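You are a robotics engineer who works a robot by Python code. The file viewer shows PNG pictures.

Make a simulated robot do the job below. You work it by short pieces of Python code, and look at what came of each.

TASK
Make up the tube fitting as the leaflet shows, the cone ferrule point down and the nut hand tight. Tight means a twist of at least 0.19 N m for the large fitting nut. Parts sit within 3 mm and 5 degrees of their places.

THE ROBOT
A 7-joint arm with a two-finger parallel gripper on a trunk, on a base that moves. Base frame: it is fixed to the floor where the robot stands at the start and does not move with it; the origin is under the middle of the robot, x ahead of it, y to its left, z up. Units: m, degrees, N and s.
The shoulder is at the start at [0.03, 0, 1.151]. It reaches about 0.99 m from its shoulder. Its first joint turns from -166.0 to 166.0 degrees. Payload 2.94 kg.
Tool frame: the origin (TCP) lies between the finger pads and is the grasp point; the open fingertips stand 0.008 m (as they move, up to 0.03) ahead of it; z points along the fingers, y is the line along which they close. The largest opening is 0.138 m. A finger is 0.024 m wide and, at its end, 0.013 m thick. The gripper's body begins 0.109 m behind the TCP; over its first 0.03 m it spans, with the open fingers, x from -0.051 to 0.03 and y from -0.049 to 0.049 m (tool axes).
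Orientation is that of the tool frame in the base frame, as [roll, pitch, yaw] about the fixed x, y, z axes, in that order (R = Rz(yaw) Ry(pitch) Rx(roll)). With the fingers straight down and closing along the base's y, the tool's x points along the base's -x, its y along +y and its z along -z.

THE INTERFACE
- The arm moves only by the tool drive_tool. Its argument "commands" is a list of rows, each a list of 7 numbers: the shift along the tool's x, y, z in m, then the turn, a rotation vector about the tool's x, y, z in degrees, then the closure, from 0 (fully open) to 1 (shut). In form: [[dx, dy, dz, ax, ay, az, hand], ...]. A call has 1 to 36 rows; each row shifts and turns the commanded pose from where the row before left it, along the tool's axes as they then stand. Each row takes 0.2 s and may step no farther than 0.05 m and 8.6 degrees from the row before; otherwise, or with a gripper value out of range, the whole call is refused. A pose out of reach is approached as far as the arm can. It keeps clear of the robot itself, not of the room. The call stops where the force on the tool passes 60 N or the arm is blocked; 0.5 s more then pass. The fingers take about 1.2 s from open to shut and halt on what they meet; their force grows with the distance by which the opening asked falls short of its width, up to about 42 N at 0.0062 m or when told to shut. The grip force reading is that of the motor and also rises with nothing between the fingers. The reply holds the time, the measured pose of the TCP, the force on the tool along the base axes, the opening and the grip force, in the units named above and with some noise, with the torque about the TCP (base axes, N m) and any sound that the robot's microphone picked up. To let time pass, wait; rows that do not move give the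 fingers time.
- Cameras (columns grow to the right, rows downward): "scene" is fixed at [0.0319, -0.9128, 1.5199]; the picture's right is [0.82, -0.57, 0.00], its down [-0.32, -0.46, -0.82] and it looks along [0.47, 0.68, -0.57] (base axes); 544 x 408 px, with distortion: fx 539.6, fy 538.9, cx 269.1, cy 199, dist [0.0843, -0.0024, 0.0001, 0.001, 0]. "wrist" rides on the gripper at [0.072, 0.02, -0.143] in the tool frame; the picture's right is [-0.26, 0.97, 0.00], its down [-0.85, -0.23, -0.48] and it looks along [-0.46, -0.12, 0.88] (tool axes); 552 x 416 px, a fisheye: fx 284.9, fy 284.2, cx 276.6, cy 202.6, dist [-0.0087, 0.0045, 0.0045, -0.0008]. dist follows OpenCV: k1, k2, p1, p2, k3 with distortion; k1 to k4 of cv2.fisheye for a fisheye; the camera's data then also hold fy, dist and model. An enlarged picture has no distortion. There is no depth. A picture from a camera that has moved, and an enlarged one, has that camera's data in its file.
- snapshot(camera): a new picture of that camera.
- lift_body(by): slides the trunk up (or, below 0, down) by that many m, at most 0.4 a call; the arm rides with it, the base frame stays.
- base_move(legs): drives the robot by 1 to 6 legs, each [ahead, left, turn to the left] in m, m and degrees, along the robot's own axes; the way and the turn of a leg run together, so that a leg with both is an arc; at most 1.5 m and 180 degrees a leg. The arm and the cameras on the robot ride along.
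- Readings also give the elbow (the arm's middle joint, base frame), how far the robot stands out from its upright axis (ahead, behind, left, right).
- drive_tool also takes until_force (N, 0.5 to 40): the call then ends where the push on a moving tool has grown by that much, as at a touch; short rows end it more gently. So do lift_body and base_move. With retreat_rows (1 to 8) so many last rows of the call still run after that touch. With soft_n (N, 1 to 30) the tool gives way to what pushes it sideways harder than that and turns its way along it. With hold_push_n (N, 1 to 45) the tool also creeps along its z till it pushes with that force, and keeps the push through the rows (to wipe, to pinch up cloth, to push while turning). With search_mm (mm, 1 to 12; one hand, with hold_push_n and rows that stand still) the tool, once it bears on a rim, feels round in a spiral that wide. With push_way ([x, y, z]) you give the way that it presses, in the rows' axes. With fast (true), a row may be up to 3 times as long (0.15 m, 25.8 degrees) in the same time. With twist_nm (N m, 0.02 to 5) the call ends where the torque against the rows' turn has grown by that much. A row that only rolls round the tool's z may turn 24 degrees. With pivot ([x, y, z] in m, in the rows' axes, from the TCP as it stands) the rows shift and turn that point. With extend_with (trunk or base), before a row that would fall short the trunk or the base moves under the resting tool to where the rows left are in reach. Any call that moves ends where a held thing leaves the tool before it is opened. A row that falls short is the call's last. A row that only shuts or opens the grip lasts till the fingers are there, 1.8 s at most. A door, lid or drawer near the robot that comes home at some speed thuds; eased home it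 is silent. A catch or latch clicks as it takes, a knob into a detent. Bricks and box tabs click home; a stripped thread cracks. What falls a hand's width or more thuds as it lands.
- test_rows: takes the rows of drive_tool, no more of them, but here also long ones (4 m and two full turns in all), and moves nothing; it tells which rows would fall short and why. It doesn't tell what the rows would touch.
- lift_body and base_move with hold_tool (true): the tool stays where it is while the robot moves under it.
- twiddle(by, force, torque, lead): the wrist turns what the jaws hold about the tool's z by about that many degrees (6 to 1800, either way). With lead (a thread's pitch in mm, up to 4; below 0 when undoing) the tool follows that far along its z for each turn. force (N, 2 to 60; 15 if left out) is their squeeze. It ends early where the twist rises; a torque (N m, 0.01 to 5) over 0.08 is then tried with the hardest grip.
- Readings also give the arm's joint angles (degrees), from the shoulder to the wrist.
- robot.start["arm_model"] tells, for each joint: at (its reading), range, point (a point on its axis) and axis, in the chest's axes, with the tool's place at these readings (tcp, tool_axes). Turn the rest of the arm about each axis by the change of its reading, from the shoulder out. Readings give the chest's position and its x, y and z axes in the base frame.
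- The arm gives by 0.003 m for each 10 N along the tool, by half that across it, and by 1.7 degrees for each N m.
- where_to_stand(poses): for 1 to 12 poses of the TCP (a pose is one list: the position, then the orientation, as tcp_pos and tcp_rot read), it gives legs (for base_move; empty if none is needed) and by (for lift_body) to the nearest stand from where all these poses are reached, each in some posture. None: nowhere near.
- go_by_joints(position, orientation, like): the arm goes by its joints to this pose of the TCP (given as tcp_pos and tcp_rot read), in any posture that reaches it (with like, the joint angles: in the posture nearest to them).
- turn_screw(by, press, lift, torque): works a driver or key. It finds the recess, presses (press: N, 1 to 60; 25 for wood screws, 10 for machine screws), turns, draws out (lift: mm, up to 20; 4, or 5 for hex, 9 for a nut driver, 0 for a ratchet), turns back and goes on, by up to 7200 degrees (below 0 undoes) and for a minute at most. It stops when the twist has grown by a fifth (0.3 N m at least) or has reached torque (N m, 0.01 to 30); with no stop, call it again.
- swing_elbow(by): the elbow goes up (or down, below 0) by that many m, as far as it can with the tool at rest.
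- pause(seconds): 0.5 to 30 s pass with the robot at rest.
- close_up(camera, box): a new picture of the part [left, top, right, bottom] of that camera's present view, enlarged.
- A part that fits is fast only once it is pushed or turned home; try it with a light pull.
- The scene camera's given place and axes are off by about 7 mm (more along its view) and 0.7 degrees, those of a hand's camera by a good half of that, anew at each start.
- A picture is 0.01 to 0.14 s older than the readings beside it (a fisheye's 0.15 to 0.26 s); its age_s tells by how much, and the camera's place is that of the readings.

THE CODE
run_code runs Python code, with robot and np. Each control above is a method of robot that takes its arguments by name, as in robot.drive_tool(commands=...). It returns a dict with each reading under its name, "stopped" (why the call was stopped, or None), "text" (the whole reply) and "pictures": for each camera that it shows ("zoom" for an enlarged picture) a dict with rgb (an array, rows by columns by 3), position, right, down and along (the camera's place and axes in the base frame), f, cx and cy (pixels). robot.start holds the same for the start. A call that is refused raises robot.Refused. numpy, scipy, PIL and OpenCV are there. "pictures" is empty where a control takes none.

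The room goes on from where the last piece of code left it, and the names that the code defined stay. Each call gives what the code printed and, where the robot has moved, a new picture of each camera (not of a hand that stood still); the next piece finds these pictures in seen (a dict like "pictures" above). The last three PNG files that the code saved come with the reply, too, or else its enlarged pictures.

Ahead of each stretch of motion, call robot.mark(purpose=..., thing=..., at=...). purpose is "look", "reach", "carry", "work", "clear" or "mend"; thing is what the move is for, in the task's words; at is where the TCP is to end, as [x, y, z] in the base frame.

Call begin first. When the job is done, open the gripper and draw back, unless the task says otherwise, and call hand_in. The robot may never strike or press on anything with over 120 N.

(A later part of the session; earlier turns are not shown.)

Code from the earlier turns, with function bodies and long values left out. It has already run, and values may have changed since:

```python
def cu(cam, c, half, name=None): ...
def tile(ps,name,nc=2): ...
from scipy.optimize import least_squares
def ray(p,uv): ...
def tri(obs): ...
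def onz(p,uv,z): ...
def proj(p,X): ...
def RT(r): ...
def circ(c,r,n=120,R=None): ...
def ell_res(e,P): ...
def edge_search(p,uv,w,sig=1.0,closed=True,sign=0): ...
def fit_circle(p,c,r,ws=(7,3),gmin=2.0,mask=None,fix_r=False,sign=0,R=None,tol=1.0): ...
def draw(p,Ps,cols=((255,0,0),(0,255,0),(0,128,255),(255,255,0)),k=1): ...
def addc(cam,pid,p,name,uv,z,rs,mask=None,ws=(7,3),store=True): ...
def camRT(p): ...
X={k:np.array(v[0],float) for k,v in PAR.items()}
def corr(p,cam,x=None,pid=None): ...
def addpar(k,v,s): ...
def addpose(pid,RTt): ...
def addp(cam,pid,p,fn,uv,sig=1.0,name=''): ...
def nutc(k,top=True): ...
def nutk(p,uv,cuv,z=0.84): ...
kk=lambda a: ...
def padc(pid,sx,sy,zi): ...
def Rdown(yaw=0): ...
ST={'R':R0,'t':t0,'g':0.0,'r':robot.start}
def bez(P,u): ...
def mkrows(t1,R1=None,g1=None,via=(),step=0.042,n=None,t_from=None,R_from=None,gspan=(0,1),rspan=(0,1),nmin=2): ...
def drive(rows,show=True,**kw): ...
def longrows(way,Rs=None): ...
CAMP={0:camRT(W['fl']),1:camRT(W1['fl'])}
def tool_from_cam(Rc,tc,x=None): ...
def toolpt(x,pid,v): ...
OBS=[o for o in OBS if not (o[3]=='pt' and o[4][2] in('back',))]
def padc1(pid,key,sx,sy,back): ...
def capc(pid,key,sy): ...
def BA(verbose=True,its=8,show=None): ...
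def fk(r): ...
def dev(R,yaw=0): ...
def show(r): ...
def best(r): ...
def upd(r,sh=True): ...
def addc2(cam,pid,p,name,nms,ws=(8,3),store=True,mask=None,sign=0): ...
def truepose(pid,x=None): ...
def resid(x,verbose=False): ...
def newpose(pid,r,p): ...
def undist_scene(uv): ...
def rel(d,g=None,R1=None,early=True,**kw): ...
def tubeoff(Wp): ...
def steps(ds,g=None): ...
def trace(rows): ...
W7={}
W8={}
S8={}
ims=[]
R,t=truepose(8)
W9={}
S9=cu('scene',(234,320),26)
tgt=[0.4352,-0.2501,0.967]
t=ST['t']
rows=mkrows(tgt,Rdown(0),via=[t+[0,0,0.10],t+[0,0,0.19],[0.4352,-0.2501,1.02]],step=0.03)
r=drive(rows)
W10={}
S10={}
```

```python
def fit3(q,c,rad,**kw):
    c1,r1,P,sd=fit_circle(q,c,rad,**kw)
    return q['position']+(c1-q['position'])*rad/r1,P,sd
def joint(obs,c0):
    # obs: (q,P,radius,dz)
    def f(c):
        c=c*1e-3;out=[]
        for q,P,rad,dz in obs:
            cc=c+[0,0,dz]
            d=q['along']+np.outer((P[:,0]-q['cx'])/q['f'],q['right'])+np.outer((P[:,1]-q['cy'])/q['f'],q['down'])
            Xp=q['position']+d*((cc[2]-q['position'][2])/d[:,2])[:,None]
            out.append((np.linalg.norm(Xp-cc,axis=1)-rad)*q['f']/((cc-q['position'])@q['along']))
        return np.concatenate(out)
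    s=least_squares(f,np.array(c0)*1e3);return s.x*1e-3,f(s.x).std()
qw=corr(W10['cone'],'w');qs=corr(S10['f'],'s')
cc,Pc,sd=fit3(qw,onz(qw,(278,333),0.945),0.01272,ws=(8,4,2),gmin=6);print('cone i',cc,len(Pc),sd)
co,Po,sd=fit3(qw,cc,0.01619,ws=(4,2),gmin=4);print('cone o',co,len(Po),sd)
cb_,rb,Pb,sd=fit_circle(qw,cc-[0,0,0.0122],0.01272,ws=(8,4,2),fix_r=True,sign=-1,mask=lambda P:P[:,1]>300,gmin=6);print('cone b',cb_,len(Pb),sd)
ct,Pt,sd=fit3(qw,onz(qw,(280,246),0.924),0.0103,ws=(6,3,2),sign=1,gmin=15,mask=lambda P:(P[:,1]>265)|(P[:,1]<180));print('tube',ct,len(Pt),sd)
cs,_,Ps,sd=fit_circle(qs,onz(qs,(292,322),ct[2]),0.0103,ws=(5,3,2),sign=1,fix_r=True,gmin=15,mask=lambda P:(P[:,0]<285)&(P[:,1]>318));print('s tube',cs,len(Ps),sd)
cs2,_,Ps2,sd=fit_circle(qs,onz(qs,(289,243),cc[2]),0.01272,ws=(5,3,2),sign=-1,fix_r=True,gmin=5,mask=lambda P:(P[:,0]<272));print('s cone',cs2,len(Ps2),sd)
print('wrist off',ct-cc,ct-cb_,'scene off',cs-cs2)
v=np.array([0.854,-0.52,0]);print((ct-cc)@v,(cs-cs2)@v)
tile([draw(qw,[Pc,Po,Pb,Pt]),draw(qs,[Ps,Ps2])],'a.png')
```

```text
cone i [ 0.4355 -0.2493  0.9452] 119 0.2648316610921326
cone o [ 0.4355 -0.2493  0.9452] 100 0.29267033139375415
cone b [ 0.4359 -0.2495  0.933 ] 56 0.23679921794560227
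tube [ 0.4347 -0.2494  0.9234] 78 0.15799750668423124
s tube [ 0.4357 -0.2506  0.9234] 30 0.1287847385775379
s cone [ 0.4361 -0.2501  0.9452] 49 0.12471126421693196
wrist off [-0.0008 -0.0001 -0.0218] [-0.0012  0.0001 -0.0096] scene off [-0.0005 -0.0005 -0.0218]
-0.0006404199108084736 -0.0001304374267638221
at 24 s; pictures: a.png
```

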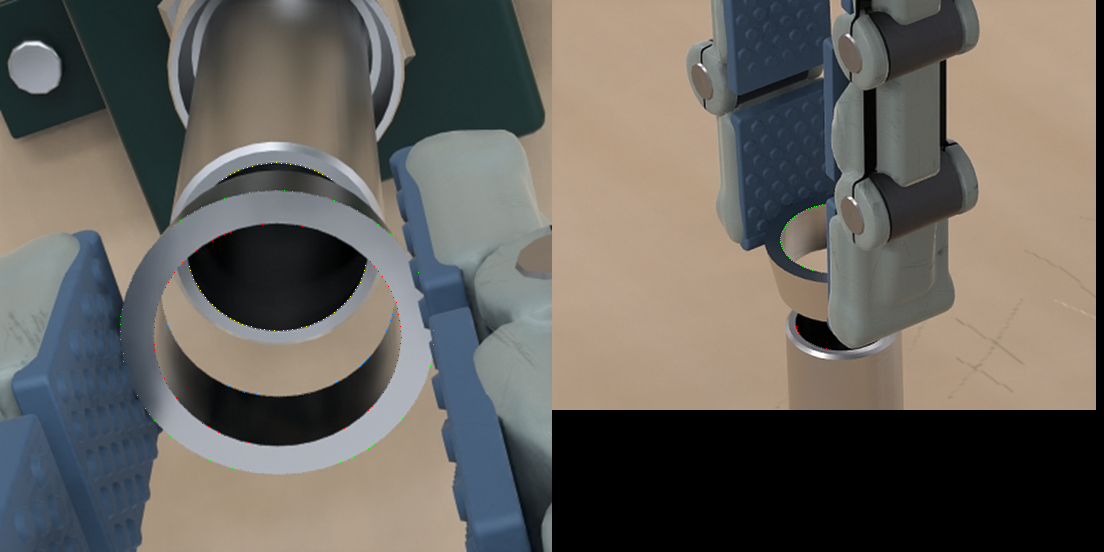

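```python
Rc,tc=camRT(qw);CB=Rc.T@(cc-tc)
r=drive(rel([-0.0005,-0.0003,-0.009],n=3),until_force=3)
def ringoff(rad=0.01272,r_s=None,tmask=None):
    pw=cu('wrist',(272,181),32);ps=cu('scene',(242,212),24)
    qw=corr(pw,'w');qs=corr(ps,'s');Rc,tc=camRT(qw)
    cc,Pc,sd=fit3(qw,tc+Rc@CB,rad,ws=(4,2),gmin=6);print('ring',cc,len(Pc),sd)
    ct,Pt,sd=fit3(qw,[0.4354,-0.2500,0.9235],0.0103,ws=(14,7,3,2),sign=1,gmin=30,mask=lambda P:(P[:,1]>265));print('tube',ct,len(Pt),sd)
    cs2,_,Ps2,sd=fit_circle(qs,cc,rad,ws=(8,4,2),sign=-1,fix_r=True,gmin=5,mask=lambda P:(P[:,0]<272));print('s ring',cs2,len(Ps2),sd)
    print('wrist off',ct-cc,(ct-cc)@v,'scene lateral',(cs-cs2)@v)
    tile([draw(qw,[Pc,Pt]),draw(qs,[Ps2])],'a.png');return qw,cc,ct,Pt
o=ringoff()
```

```text
clock: 24.5
tcp_pos: [0.4355, -0.2509, 0.9594]
tcp_rot: [179.9, -0.3, -179.9]
force: [-0.4, -0.1, 0.2]
torque: [-0.01, 0.02, 0.04]
grip_width: 0.0319
finger_force: 11.6
joint angles: [4.4, 33.1, -35.1, 105.5, 24.4, 49.2, -51.5]
joints allow a turn about the tool's z of: [250.0, -190.0]
chest position: [-0.0006, -0.0, 1.1499]
read [ 0.4355 -0.2509  0.9594] [0.0997 0.3001 0.0997]
fk   [ 0.4351 -0.2507  0.9586] [0.0032 0.142  0.0684]
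ring [ 0.437  -0.2502  0.9361] 116 0.24700155946396224
tube [ 0.4358 -0.2503  0.9222] 64 0.12846737173365802
s ring [ 0.4372 -0.2503  0.9361] 39 0.15589964527173794
wrist off [-0.0011 -0.0001 -0.014 ] -0.0009186250057005738 scene lateral -0.001171472064023551
at 24 s; pictures: scene, wrist, a.png
```

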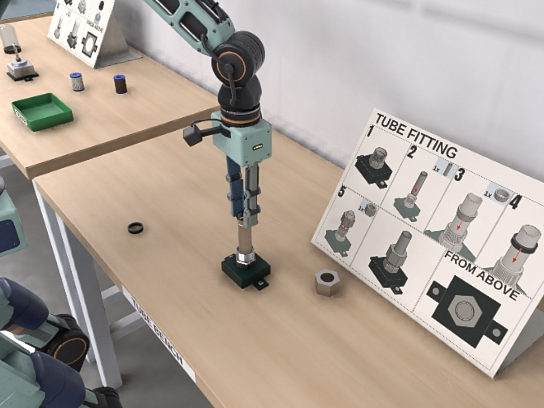

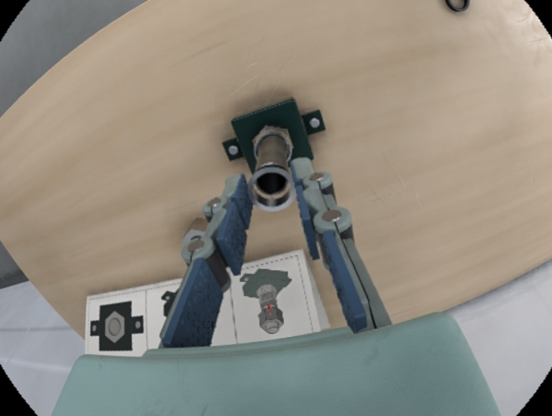

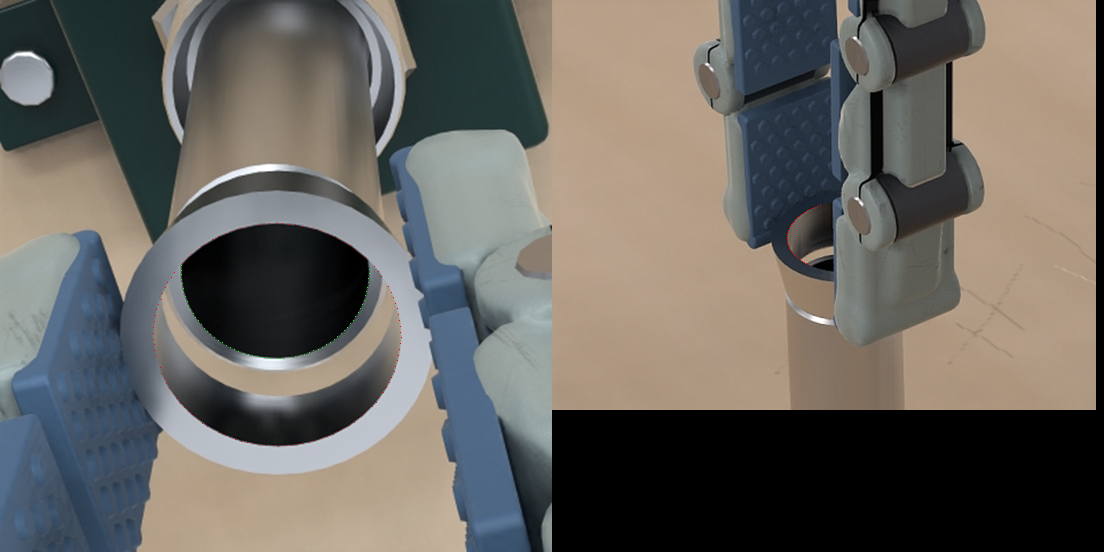

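```python
ds=[[-0.0009,0,-0.0005],[-0.0002,0,-0.001],[0,0,-0.0015],[0,0,-0.002],[0,0,-0.003]]+[[0,0,-0.005]]*11+[[0,0,-0.004],[0,0,-0.002]]
print(np.sum(ds,0))
r=drive(steps(ds),until_force=3.5)
a=cu('wrist',(272,190),40);b=cu('scene',(245,240),28)
tile([a,b],'a.png')
```

```text
[-0.0011  0.     -0.069 ]
clock: 28.3
tcp_pos: [0.4341, -0.2503, 0.8909]
tcp_rot: [179.9, -0.2, -179.8]
force: [-0.3, -0.9, 0.8]
torque: [-0.04, -0.01, -0.01]
grip_width: 0.0319
finger_force: 11.7
joint angles: [7.6, 40.1, -31.0, 107.2, 30.2, 41.1, -56.0]
joints allow a turn about the tool's z of: [250.0, -190.0]
chest position: [-0.0007, 0.0001, 1.1497]
read [ 0.4341 -0.2503  0.8909] [0.0997 0.2002 0.1998]
fk   [ 0.4339 -0.2508  0.8898] [-0.0327  0.0712  0.0223]
at 28 s; pictures: scene, wrist, a.png
```

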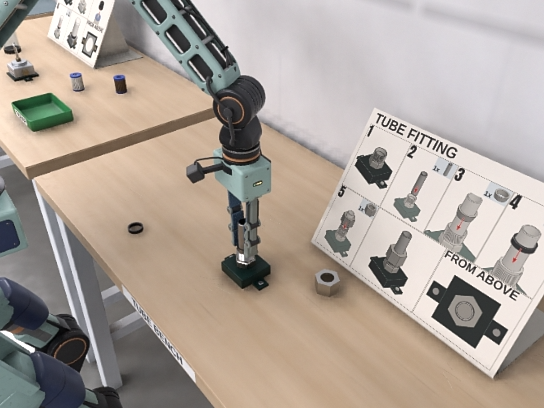

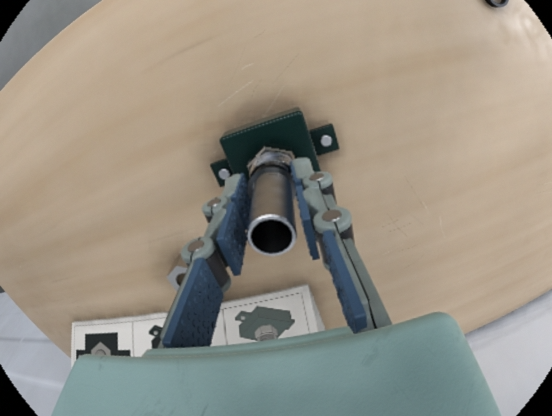

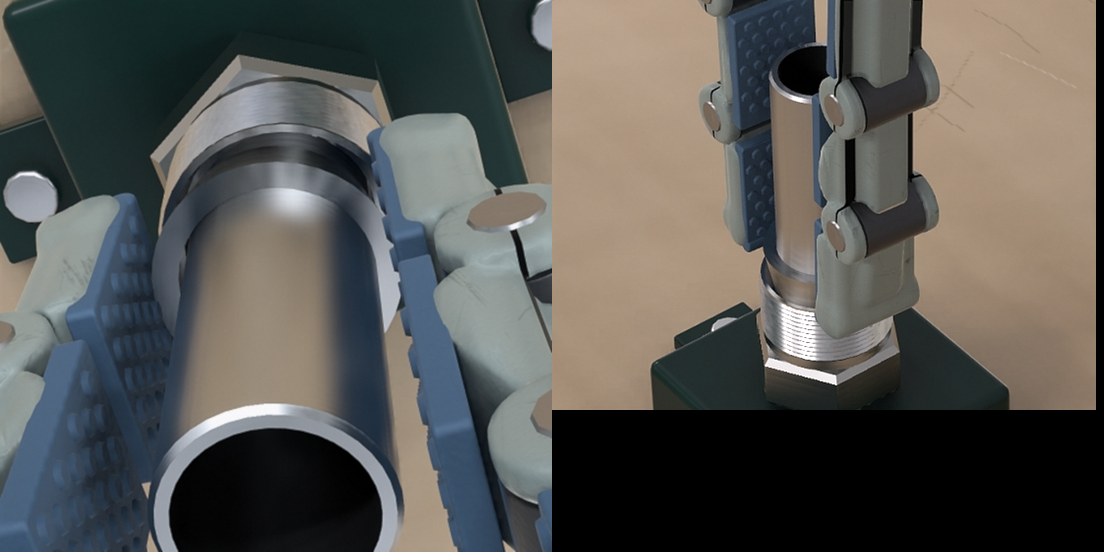

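```python
robot.mark(purpose='clear',thing='cone ferrule',at=[0.434,-0.250,0.89])
r=drive([[0,0,0,0,0,0,0.62]])
a=cu('wrist',(272,180),40);b=cu('scene',(245,245),24)
tile([a,b],'a.png')
tgt=[0.3138,0.0,0.852];t=ST['t']
rows=mkrows(tgt,Rdown(0),via=[t+[0,0,0.10],t+[0,0,0.14],t+[-0.02,0.04,0.13],[0.3138,0,1.02],[0.3138,0,0.93]],step=0.036)
print(trace(rows),robot.test_rows(commands=rows)['text'])
```

```text
clock: 29.1
tcp_pos: [0.434, -0.2503, 0.8909]
tcp_rot: [179.9, -0.2, -179.8]
force: [0.9, 0.1, 0.3]
mean force: [0.15, 0.14, -0.29]
torque: [-0.02, 0.02, -0.01]
grip_width: 0.0519
finger_force: 0.1
joint angles: [7.6, 40.1, -31.0, 107.2, 30.2, 41.1, -56.0]
joints allow a turn about the tool's z of: [250.0, -190.0]
chest position: [-0.0007, 0.0001, 1.1497]
read [ 0.434  -0.2503  0.8909] [0.0997 0.2002 0.1998]
fk   [ 0.4339 -0.2508  0.8898] [-0.0327  0.0712  0.0223]
[[ 0.4339 -0.2505  0.8924]
 [ 0.4339 -0.2505  0.9027]
 [ 0.4337 -0.2503  0.9257]
 [ 0.4325 -0.2478  0.9585]
 [ 0.4262 -0.2348  0.9904]
 [ 0.4125 -0.2065  1.0059]
 [ 0.3972 -0.1745  1.0086]
 [ 0.3819 -0.1426  1.0053]
 [ 0.3669 -0.1112  0.9979]
 [ 0.3523 -0.0808  0.9865]
 [ 0.3387 -0.0523  0.9704]
 [ 0.3268 -0.0273  0.9481]
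 [ 0.3183 -0.0094  0.9188]
 [ 0.3145 -0.0015  0.8871]
 [ 0.3138 -0.0001  0.8642]
 [ 0.3138 -0.      0.8539]
 [ 0.3138  0.      0.852 ]] every row is in reach
at 29 s; pictures: scene, wrist, a.png
```

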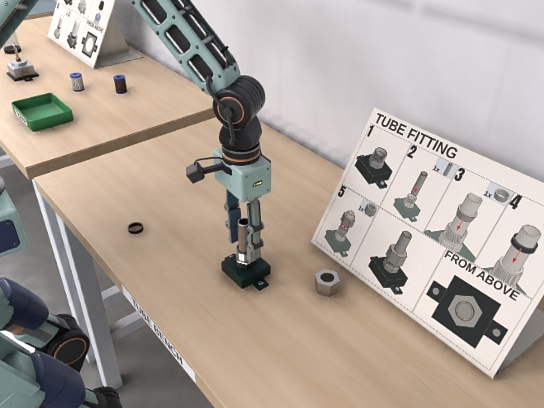

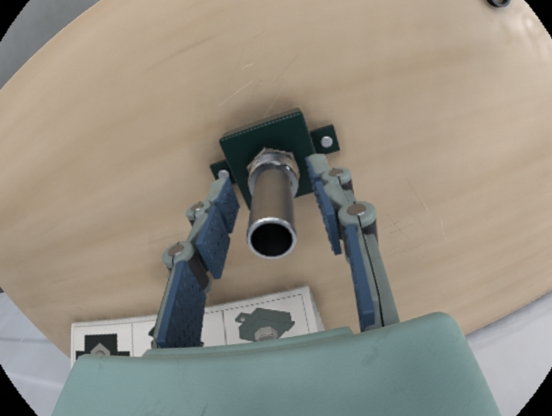

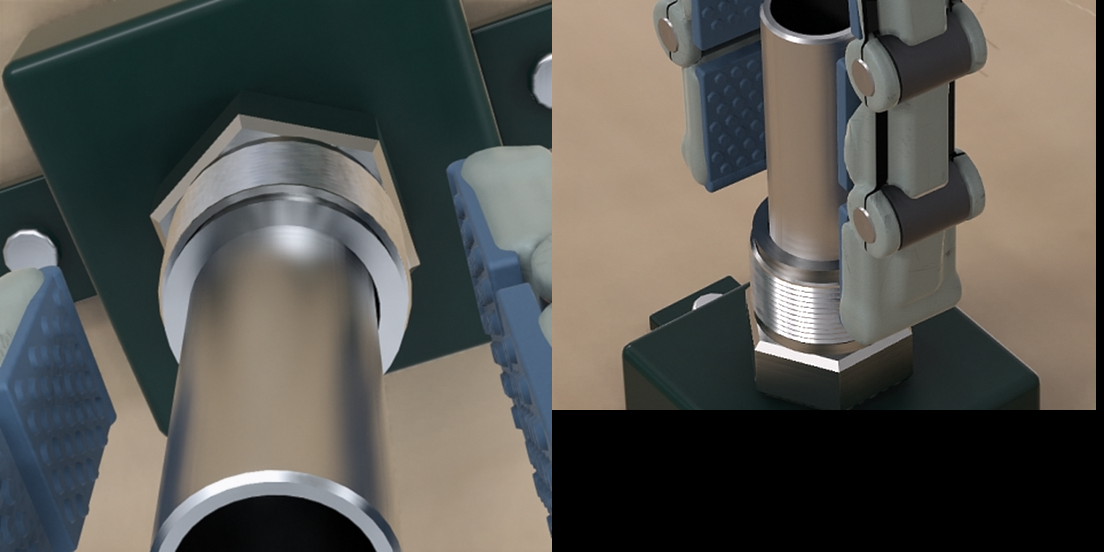

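```python
robot.mark(purpose='reach',thing='back ferrule',at=[0.3138,0.0,0.831])
r=drive(rows)
W11={};S11={}
W11['back']=cu('wrist',(272,170),30)
S11['f']=cu('scene',(134,212),34)
S11['tube']=cu('scene',(244,240),28)
newpose(11,r,W11['back'])
tile([W11['back'],S11['f'],S11['tube']],'a.png')
```

```text
clock: 33.0
tcp_pos: [0.3155, 0.0011, 0.8507]
tcp_rot: [-180.0, 0.1, 179.6]
force: [-0.2, -0.6, 0.7]
torque: [0.02, 0.0, -0.01]
grip_width: 0.0519
finger_force: 0.2
joint angles: [-14.2, 26.8, -15.0, 143.7, 33.7, 12.2, -31.9]
joints allow a turn about the tool's z of: [240.0, -240.0]
chest position: [-0.0007, 0.0001, 1.1502]
read [0.3155 0.0011 0.8507] [-0.0003 -0.1    -0.4   ]
fk   [0.3145 0.0006 0.8487] [ 0.0362 -0.0861 -0.4379]
at 33 s; pictures: scene, wrist, a.png
```

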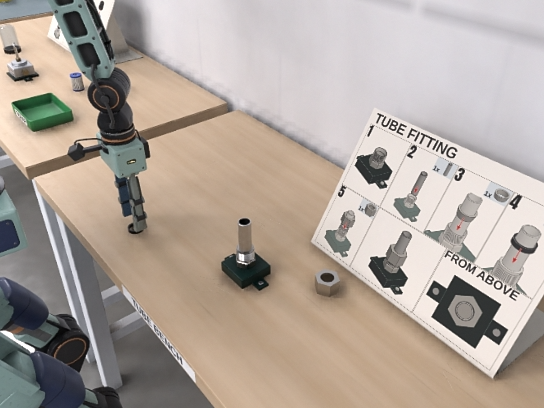

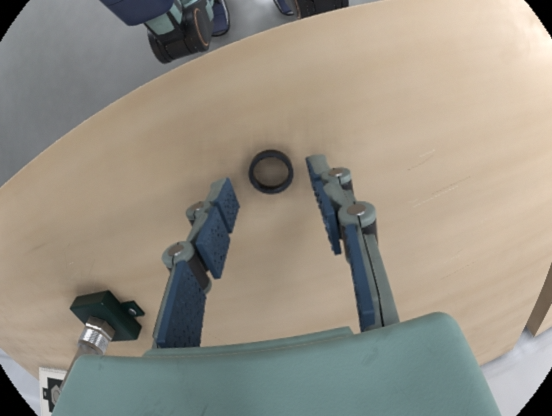

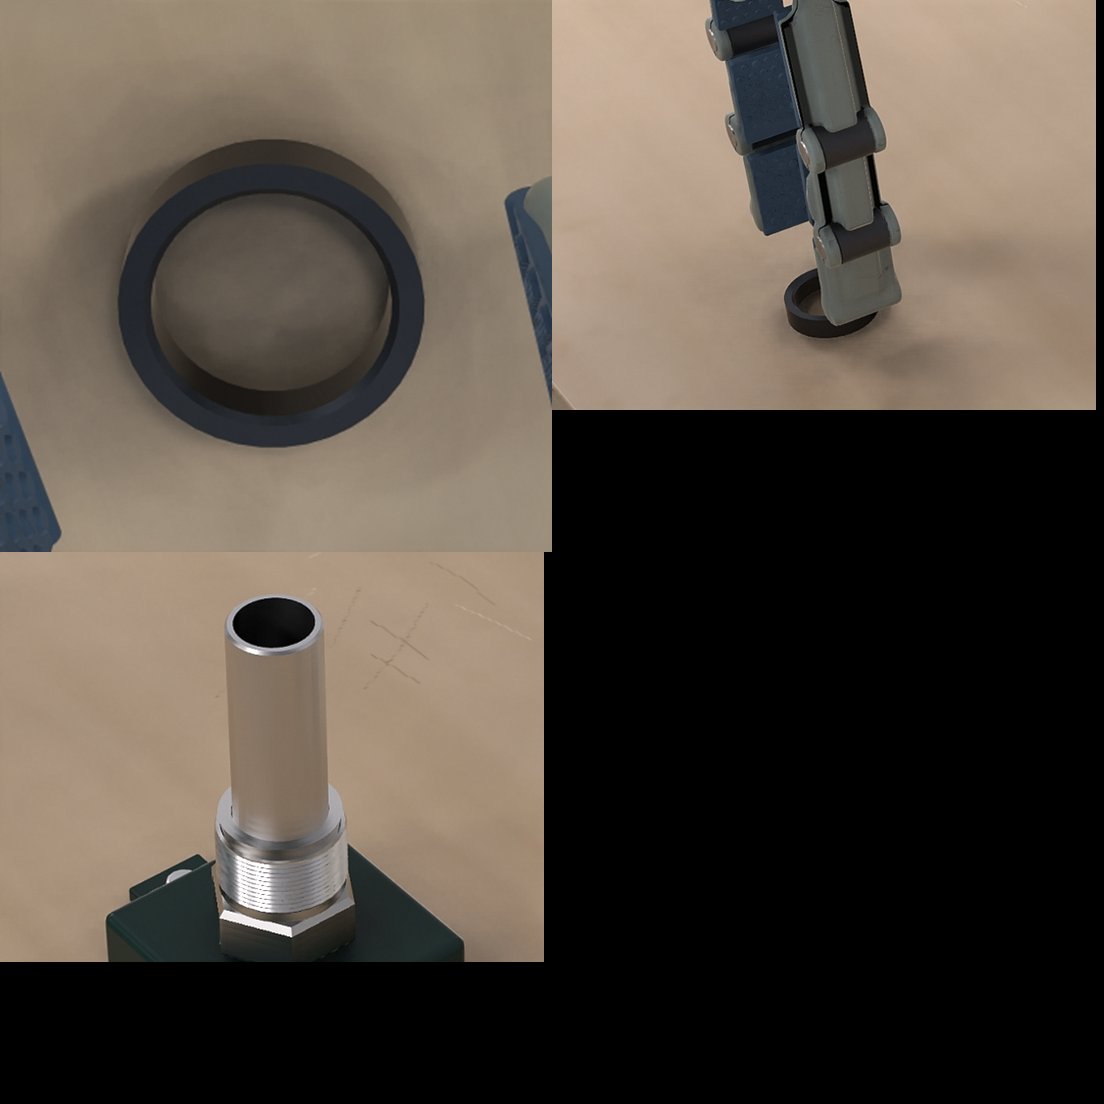

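```python
qw=corr(W11['back'],'w');R,t=tool_from_cam(*CAMP[11])
c0=onz(qw,(271,305),0.8075)
ck,Pk,sd=fit3(qw,c0,0.01619,ws=(8,4,2),gmin=3);print('top',ck,len(Pk),sd,ck-t)
for h in (0.007,0.008,0.009):
    c2,_,P2,sd=fit_circle(qw,ck-[0,0,h],0.01619,ws=(6,3),fix_r=True,sign=1,mask=lambda P:P[:,1]<200);print(h,c2-ck,len(P2),sd)
qs=corr(S11['tube'],'s')
cs,rs,Ps,sd=fit_circle(qs,[0.4357,-0.2506,0.9234],0.0103,ws=(8,4,2),sign=1,gmin=10);print('s tube',cs,rs,len(Ps),sd)
OBS.append(('w',11,W11['back'],'circ',('back','o'),Pk))
BA(False,show=['back','back_o','table','cone','nut','body','pad','cap'])
R,t=truepose(11);print(t,X['back']*1e-3-t)
tile([draw(qw,[Pk,P2]),draw(qs,[Ps])],'a.png')
```

```text
top [0.3152 0.0004 0.8074] 120 0.19675554482964347 [-0.0008 -0.0002 -0.0426]
0.007 [-0.0003  0.0001 -0.007 ] 36 0.17569130945625278
0.008 [-0.     0.    -0.008] 36 0.16312673601573668
0.009 [ 0.0003 -0.0001 -0.009 ] 36 0.2439417065313304
s tube [ 0.4358 -0.2504  0.9234] 0.010285691705173726 120 0.15561486462930157
cost 134.70338601579283 last 0.0006696888197952738
cone [ 340.83 -360.75  810.6 ] [0.38 0.32 1.04]
body [ 435.81 -249.37  857.55] [0.37 0.28 1.03]
nut [ 536.56 -373.34  825.83] [0.41 0.35 1.06]
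back [314.31   0.4  807.49] [0.42 0.42 1.08]
back_o [16.2] [0.04]
table [798.24] [1.09]
pad [ 11.92  69.85   8.13 -26.12] [0.14 0.26 0.9  0.97]
cap [ 13.04  83.03 -28.6 ] [0.23 0.2  0.99]
[0.315  0.0006 0.8502] [-0.0007 -0.0002 -0.0428]
at 33 s; pictures: a.png
```

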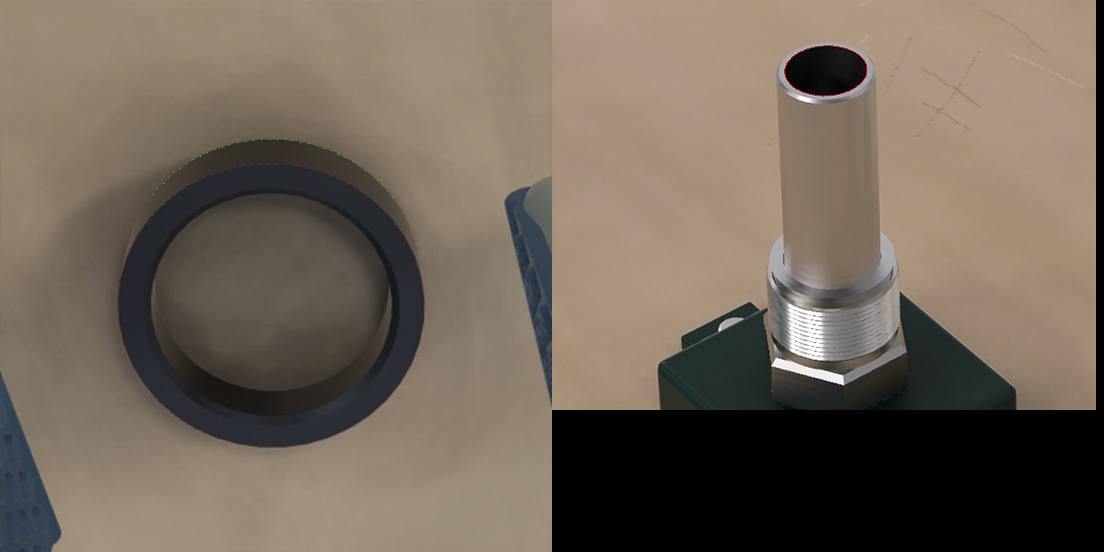

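```python
r=drive(rel([-0.0007,-0.0002,-0.0187],g=0.70,n=4),until_force=4)
pw=cu('wrist',(272,181),32);qw=corr(pw,'w');R,t=tool_from_cam(*camRT(pw))
ck,Pk,sd=fit3(qw,t+[0,0,-0.024],0.0162,ws=(14,8,4,2),gmin=3);print('top',ck,len(Pk),sd,ck-t)
tile([draw(qw,[Pk]),cu('scene',(135,222),22)],'a.png')
```

```text
clock: 34.5
tcp_pos: [0.3153, 0.0005, 0.8329]
tcp_rot: [-179.9, 0.1, 179.6]
force: [-0.5, 0.0, 0.5]
torque: [0.01, 0.0, 0.05]
grip_width: 0.0408
finger_force: 0.0
joint angles: [-9.4, 30.1, -9.7, 143.4, 35.8, 8.3, -34.2]
joints allow a turn about the tool's z of: [240.0, -240.0]
chest position: [-0.0007, 0.0001, 1.1502]
read [0.3153 0.0005 0.8329] [-0.1003 -0.0997 -0.4001]
fk   [0.3139 0.001  0.8306] [ 0.002  -0.1021 -0.3171]
top [0.3148 0.0012 0.8065] 120 0.21771548164815602 [ 0.0005 -0.0003 -0.0246]
at 35 s; pictures: scene, wrist, a.png
```

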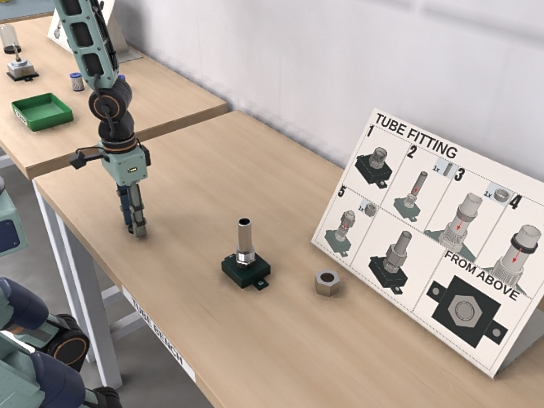

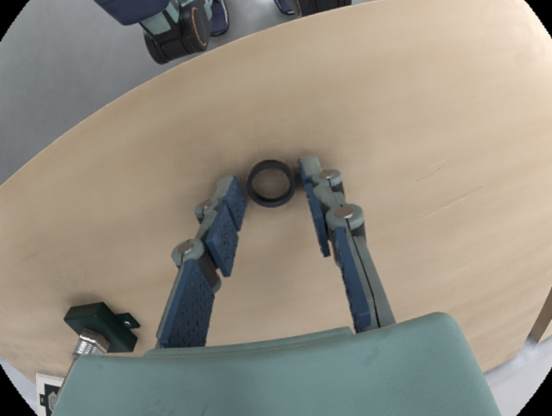

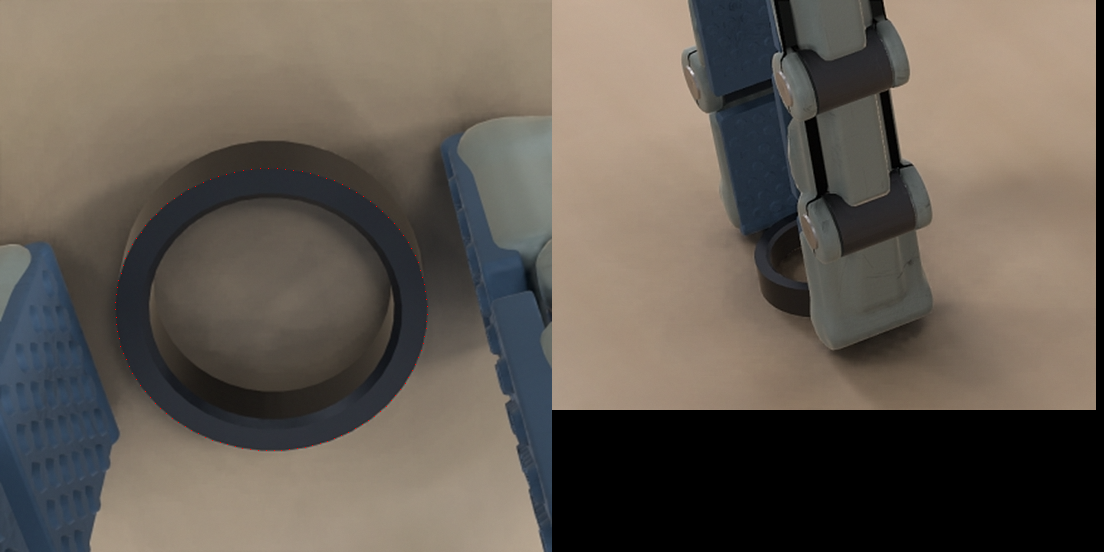

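```python
r=drive([[0,0,0,0,0,0,0.75],[0,0,0,0,0,0,0.795],[0,0,0,0,0,0,0.795]],show=False)
print(r['grip_width'],r['finger_force'],r['force'])
pw=cu('wrist',(272,181),32);qw=corr(pw,'w');R,t=tool_from_cam(*camRT(pw))
ck,Pk,sd=fit3(qw,t+[0,0,-0.0246],0.0162,ws=(8,4,2),gmin=3);print('top',ck,len(Pk),sd,ck-t)
assert 0.029<r['grip_width']<0.034 and r['finger_force']>8 and len(Pk)>70
tgt=[0.4348,-0.2503,0.9615]
robot.mark(purpose='carry',thing='back ferrule',at=[0.4348,-0.2503,0.894])
t=ST['t']
rows=mkrows(tgt,Rdown(0),via=[t+[0,0,0.10],t+[0.02,-0.04,0.18],[0.4348,-0.2503,1.02],[0.4348,-0.2503,1.0]],step=0.034)
print(trace(rows)[-7:],robot.test_rows(commands=rows)['text'])
r=drive(rows)
W12={};S12={}
W12['r']=cu('wrist',(272,181),32);S12['f']=cu('scene',(242,212),24)
tile([W12['r'],S12['f']],'a.png')
```

```text
0.0323 21.8 [1.3, -0.2, 0.2]
top [0.3147 0.0014 0.8066] 94 0.24099497510224419 [ 0.0005 -0.     -0.0245]
[[ 0.3883 -0.1525  0.9962]
 [ 0.4022 -0.1816  0.9999]
 [ 0.4161 -0.2109  0.9994]
 [ 0.429  -0.2381  0.9914]
 [ 0.4345 -0.2497  0.9738]
 [ 0.4348 -0.2503  0.9633]
 [ 0.4348 -0.2503  0.9615]] every row is in reach
clock: 39.3
tcp_pos: [0.4353, -0.2527, 0.9607]
tcp_rot: [179.9, 0.4, -179.8]
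force: [0.7, 0.1, 0.3]
torque: [0.01, -0.03, -0.02]
grip_width: 0.0323
finger_force: 22.2
joint angles: [3.3, 33.0, -36.7, 105.9, 25.6, 49.2, -52.8]
joints allow a turn about the tool's z of: [250.0, -190.0]
chest position: [-0.0007, -0.0, 1.1498]
read [ 0.4353 -0.2527  0.9607] [ 0.1007 -0.3998  0.2003]
fk   [ 0.4344 -0.2513  0.9609] [-0.0982 -0.3102  0.2167]
at 39 s; pictures: scene, wrist, a.png
```

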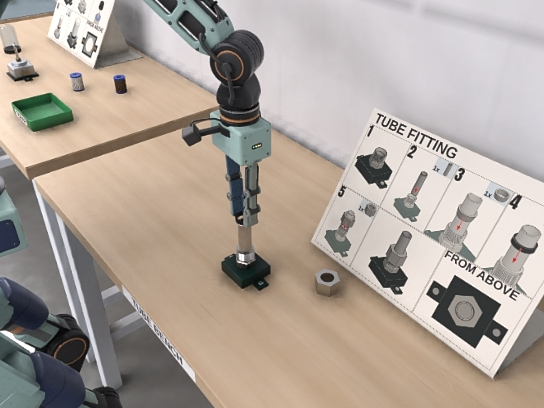

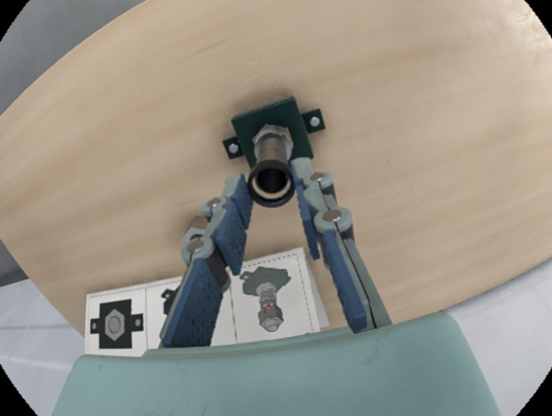

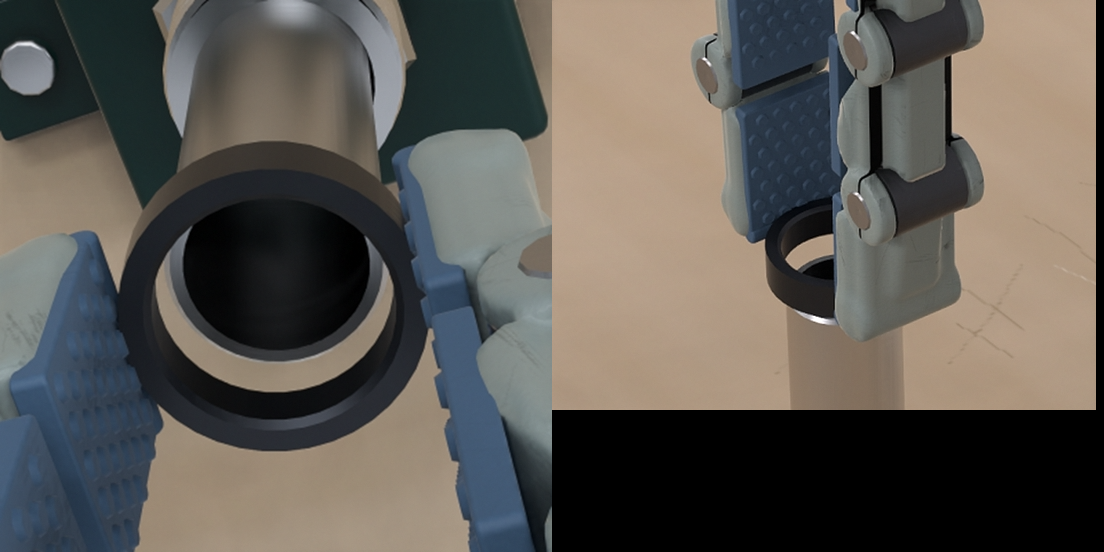

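```python
def backoff(pw,ps):
    qw=corr(pw,'w');qs=corr(ps,'s');R,t=tool_from_cam(*camRT(pw))
    ck,Pk,sd=fit3(qw,t+R@[-0.0005,0,0.0245],0.0162,ws=(6,3,2),gmin=3);print('ring',ck,len(Pk),sd,R.T@(ck-t))
    ct,Pt,sd=fit3(qw,[ck[0],ck[1],0.9235],0.0103,ws=(14,7,3,2),sign=1,gmin=20,mask=lambda P:(P[:,1]>245));print('tube',ct,len(Pt),sd)
    cs2,_,Ps2,sd=fit_circle(qs,ck,0.0162,ws=(8,4,2),sign=1,fix_r=True,gmin=5,mask=lambda P:(P[:,0]<272)&(P[:,1]<proj(qs,ck)[1]+5));print('s ring',cs2,len(Ps2),sd)
    print('wrist off',ct-ck,(ct-ck)@v,'scene lateral',(cs-cs2)@v)
    tile([draw(qw,[Pk,Pt]),draw(qs,[Ps2])],'a.png');return qw,ck,ct,Pt
o=backoff(W12['r'],S12['f'])
qw=o[0]
ct,Pt,sd=fit3(qw,onz(qw,(277,263),0.9235),0.0103,ws=(5,3,2),sign=1,gmin=20,mask=lambda P:(P[:,1]>245));print('tube',ct,len(Pt),sd,ct-o[1],(ct-o[1])@v)
```

```text
ring [ 0.4361 -0.2516  0.9365] 98 0.22579071357679503 [-0.0005 -0.0001  0.0245]
tube [ 0.4359 -0.2514  0.9273] 27 0.44429996896966323
s ring [ 0.4352 -0.2513  0.9365] 22 0.35249999749433
wrist off [-0.0002  0.0003 -0.0092] -0.0003385246719520717 scene lateral 3.349779327456982e-05
tube [ 0.4362 -0.2515  0.9237] 66 0.1368614277186059 [ 0.0001  0.0001 -0.0128] 2.9418602479698518e-05
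at 39 s; pictures: a.png
```

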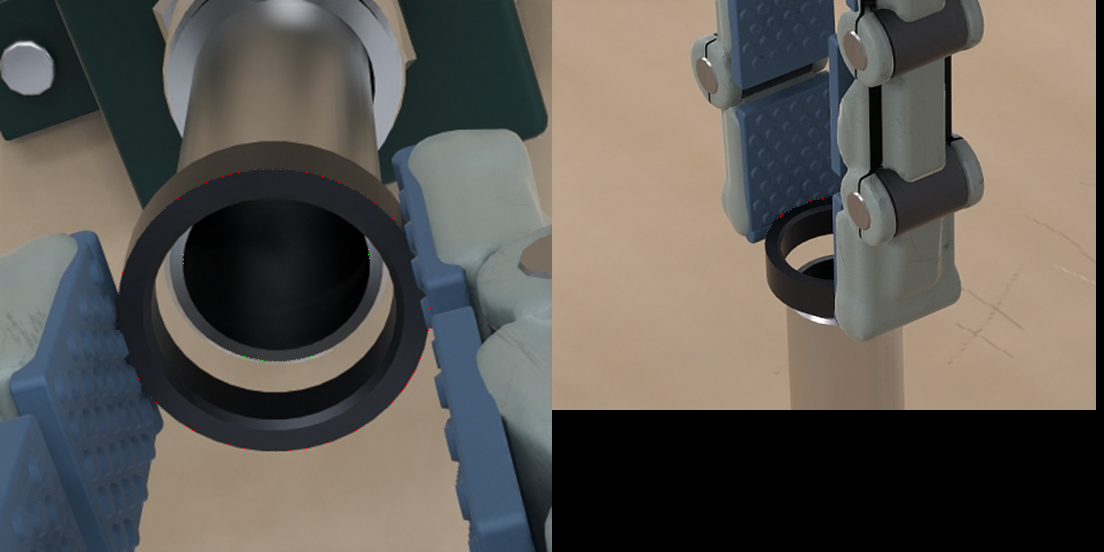

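```python
ds=[[-0.0002,0.0001,-0.002],[0,0,-0.002],[0,0,-0.002],[0,0,-0.003]]+[[0,0,-0.005]]*11+[[0,0,-0.003],[0,0,-0.0015],[0,0,-0.001]]
print(np.sum(ds,0))
r=drive(steps(ds),until_force=3.5)
a=cu('wrist',(272,190),40);b=cu('scene',(245,240),28)
tile([a,b],'a.png')
```

```text
[-0.0002  0.0001 -0.0695]
clock: 40.8
tcp_pos: [0.4346, -0.2506, 0.9552]
tcp_rot: [179.9, 0.4, -179.8]
force: [0.8, 0.3, 0.3]
torque: [0.02, 0.01, -0.01]
grip_width: 0.0323
finger_force: 22.6
joint angles: [3.7, 33.5, -36.1, 106.2, 26.0, 48.4, -53.0]
joints allow a turn about the tool's z of: [250.0, -190.0]
chest position: [-0.0006, 0.0001, 1.1498]
stopped in row 5: the force on the tool changed by as much as was asked; the commanded pose now lies on the row's line, as far along as the tool got
read [ 0.4346 -0.2506  0.9552] [ 0.1007 -0.3998  0.2003]
fk   [ 0.4345 -0.2504  0.9545] [-0.0356 -0.3179  0.1555]
at 41 s; pictures: scene, wrist, a.png
```

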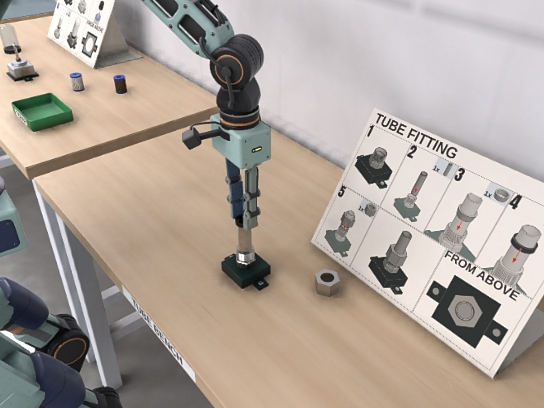

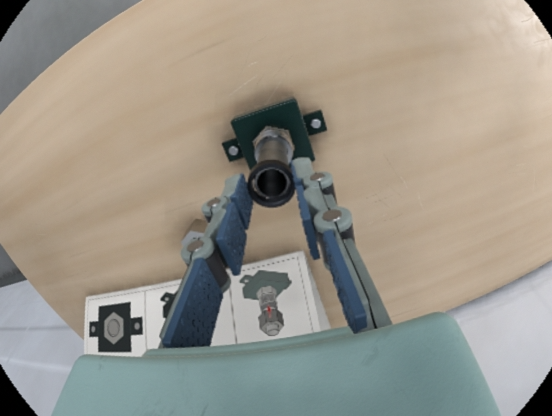

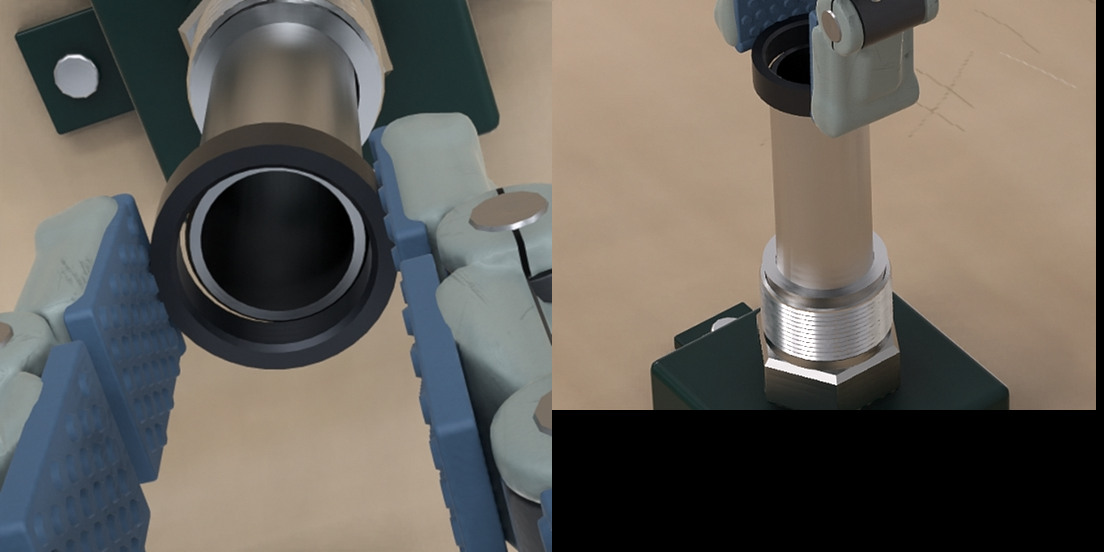

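```python
pw=cu('wrist',(272,181),32);ps=cu('scene',(242,212),24)
qw=corr(pw,'w');R,t=tool_from_cam(*camRT(pw))
ck,Pk,sd=fit3(qw,t+R@[-0.0005,0,0.0245],0.0162,ws=(6,3,2),gmin=3);print('ring',ck,len(Pk),sd,R.T@(ck-t))
ct,Pt,sd=fit3(qw,onz(corr(a,'w'),(277,243),0.9235),0.0103,ws=(5,3,2),sign=1,gmin=10);print('tube',ct,len(Pt),sd,ct-ck,(ct-ck)@v)
tile([draw(qw,[Pk,Pt],k=2),draw(ps,[],k=2)],'a.png')
```

```text
ring [ 0.435  -0.2511  0.9304] 98 0.20799777528911653 [-0.0005 -0.0001  0.0245]
tube [ 0.435  -0.2507  0.9246] 120 0.1724684031681242 [ 0.      0.0004 -0.0058] -0.00018298984256844586
at 41 s; pictures: none, as the robot has not moved
```

View /workdir/runs/start0/a.png

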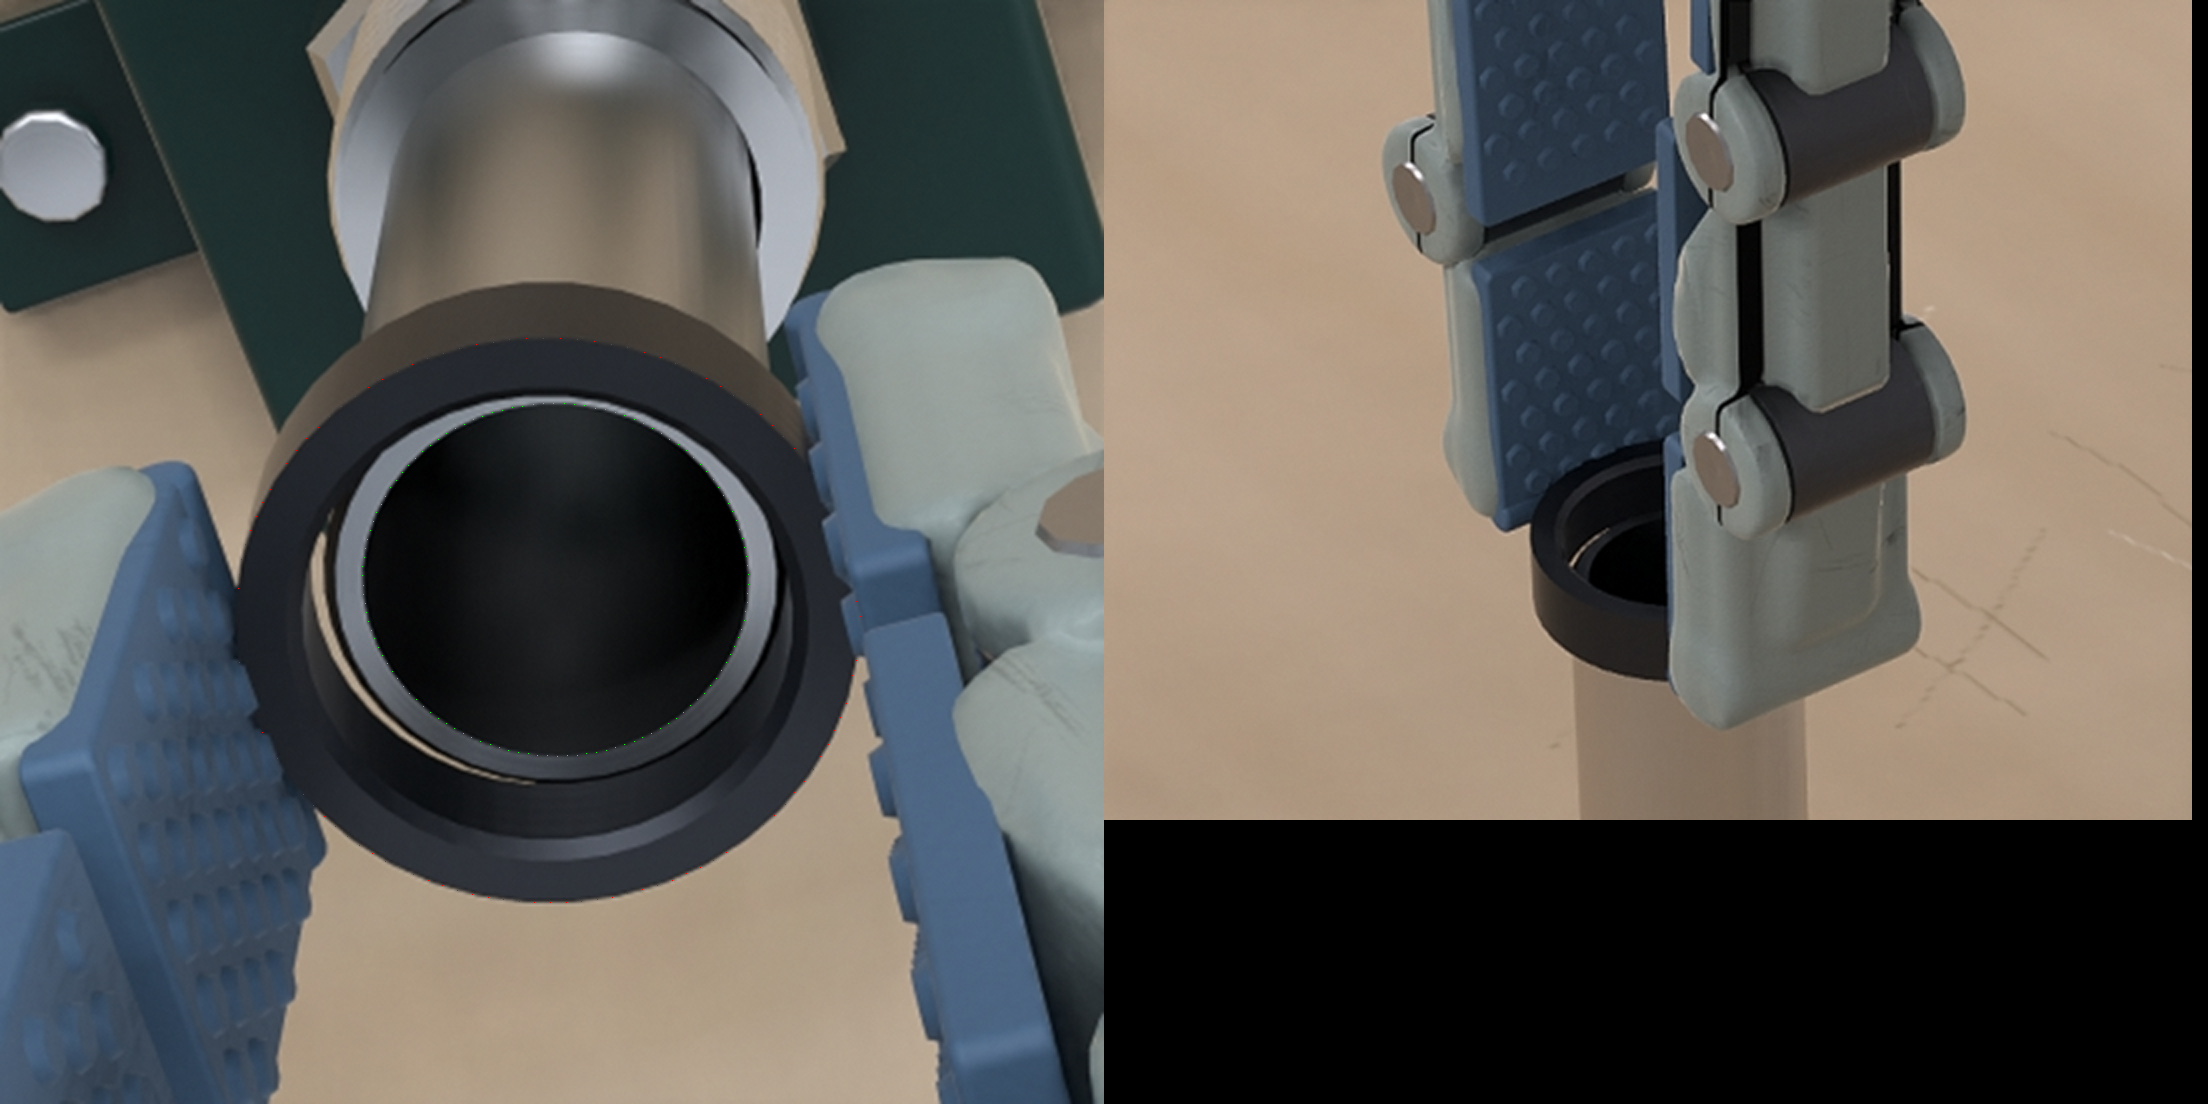

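```python
ds=[[-0.0001,0.0005,-0.0002],[0,0,-0.001],[0,0,-0.0015],[0,0,-0.003]]+[[0,0,-0.005]]*10+[[0,0,-0.003],[0,0,-0.002],[0,0,-0.0015],[0,0,-0.001]]
print(np.sum(ds,0))
r=drive(steps(ds),until_force=5)
a=cu('wrist',(272,190),40);b=cu('scene',(245,240),28)
tile([a,b],'a.png')
```

```text
[-0.0001  0.0005 -0.0632]
clock: 45.0
tcp_pos: [0.4346, -0.2501, 0.8959]
tcp_rot: [179.9, 0.4, -179.8]
force: [1.0, 0.4, 0.3]
torque: [0.03, -0.05, -0.02]
grip_width: 0.0323
finger_force: 22.2
joint angles: [7.3, 39.4, -31.3, 107.5, 30.2, 41.3, -56.2]
joints allow a turn about the tool's z of: [250.0, -190.0]
chest position: [-0.0007, 0.0001, 1.1498]
stopped in row 18: the force on the tool changed by as much as was asked; the commanded pose now lies on the row's line, as far along as the tool got
read [ 0.4346 -0.2501  0.8959] [ 0.1007 -0.3998  0.2003]
fk   [ 0.4342 -0.2497  0.8947] [ 0.0033 -0.247   0.1926]
at 45 s; pictures: scene, wrist, a.png
```

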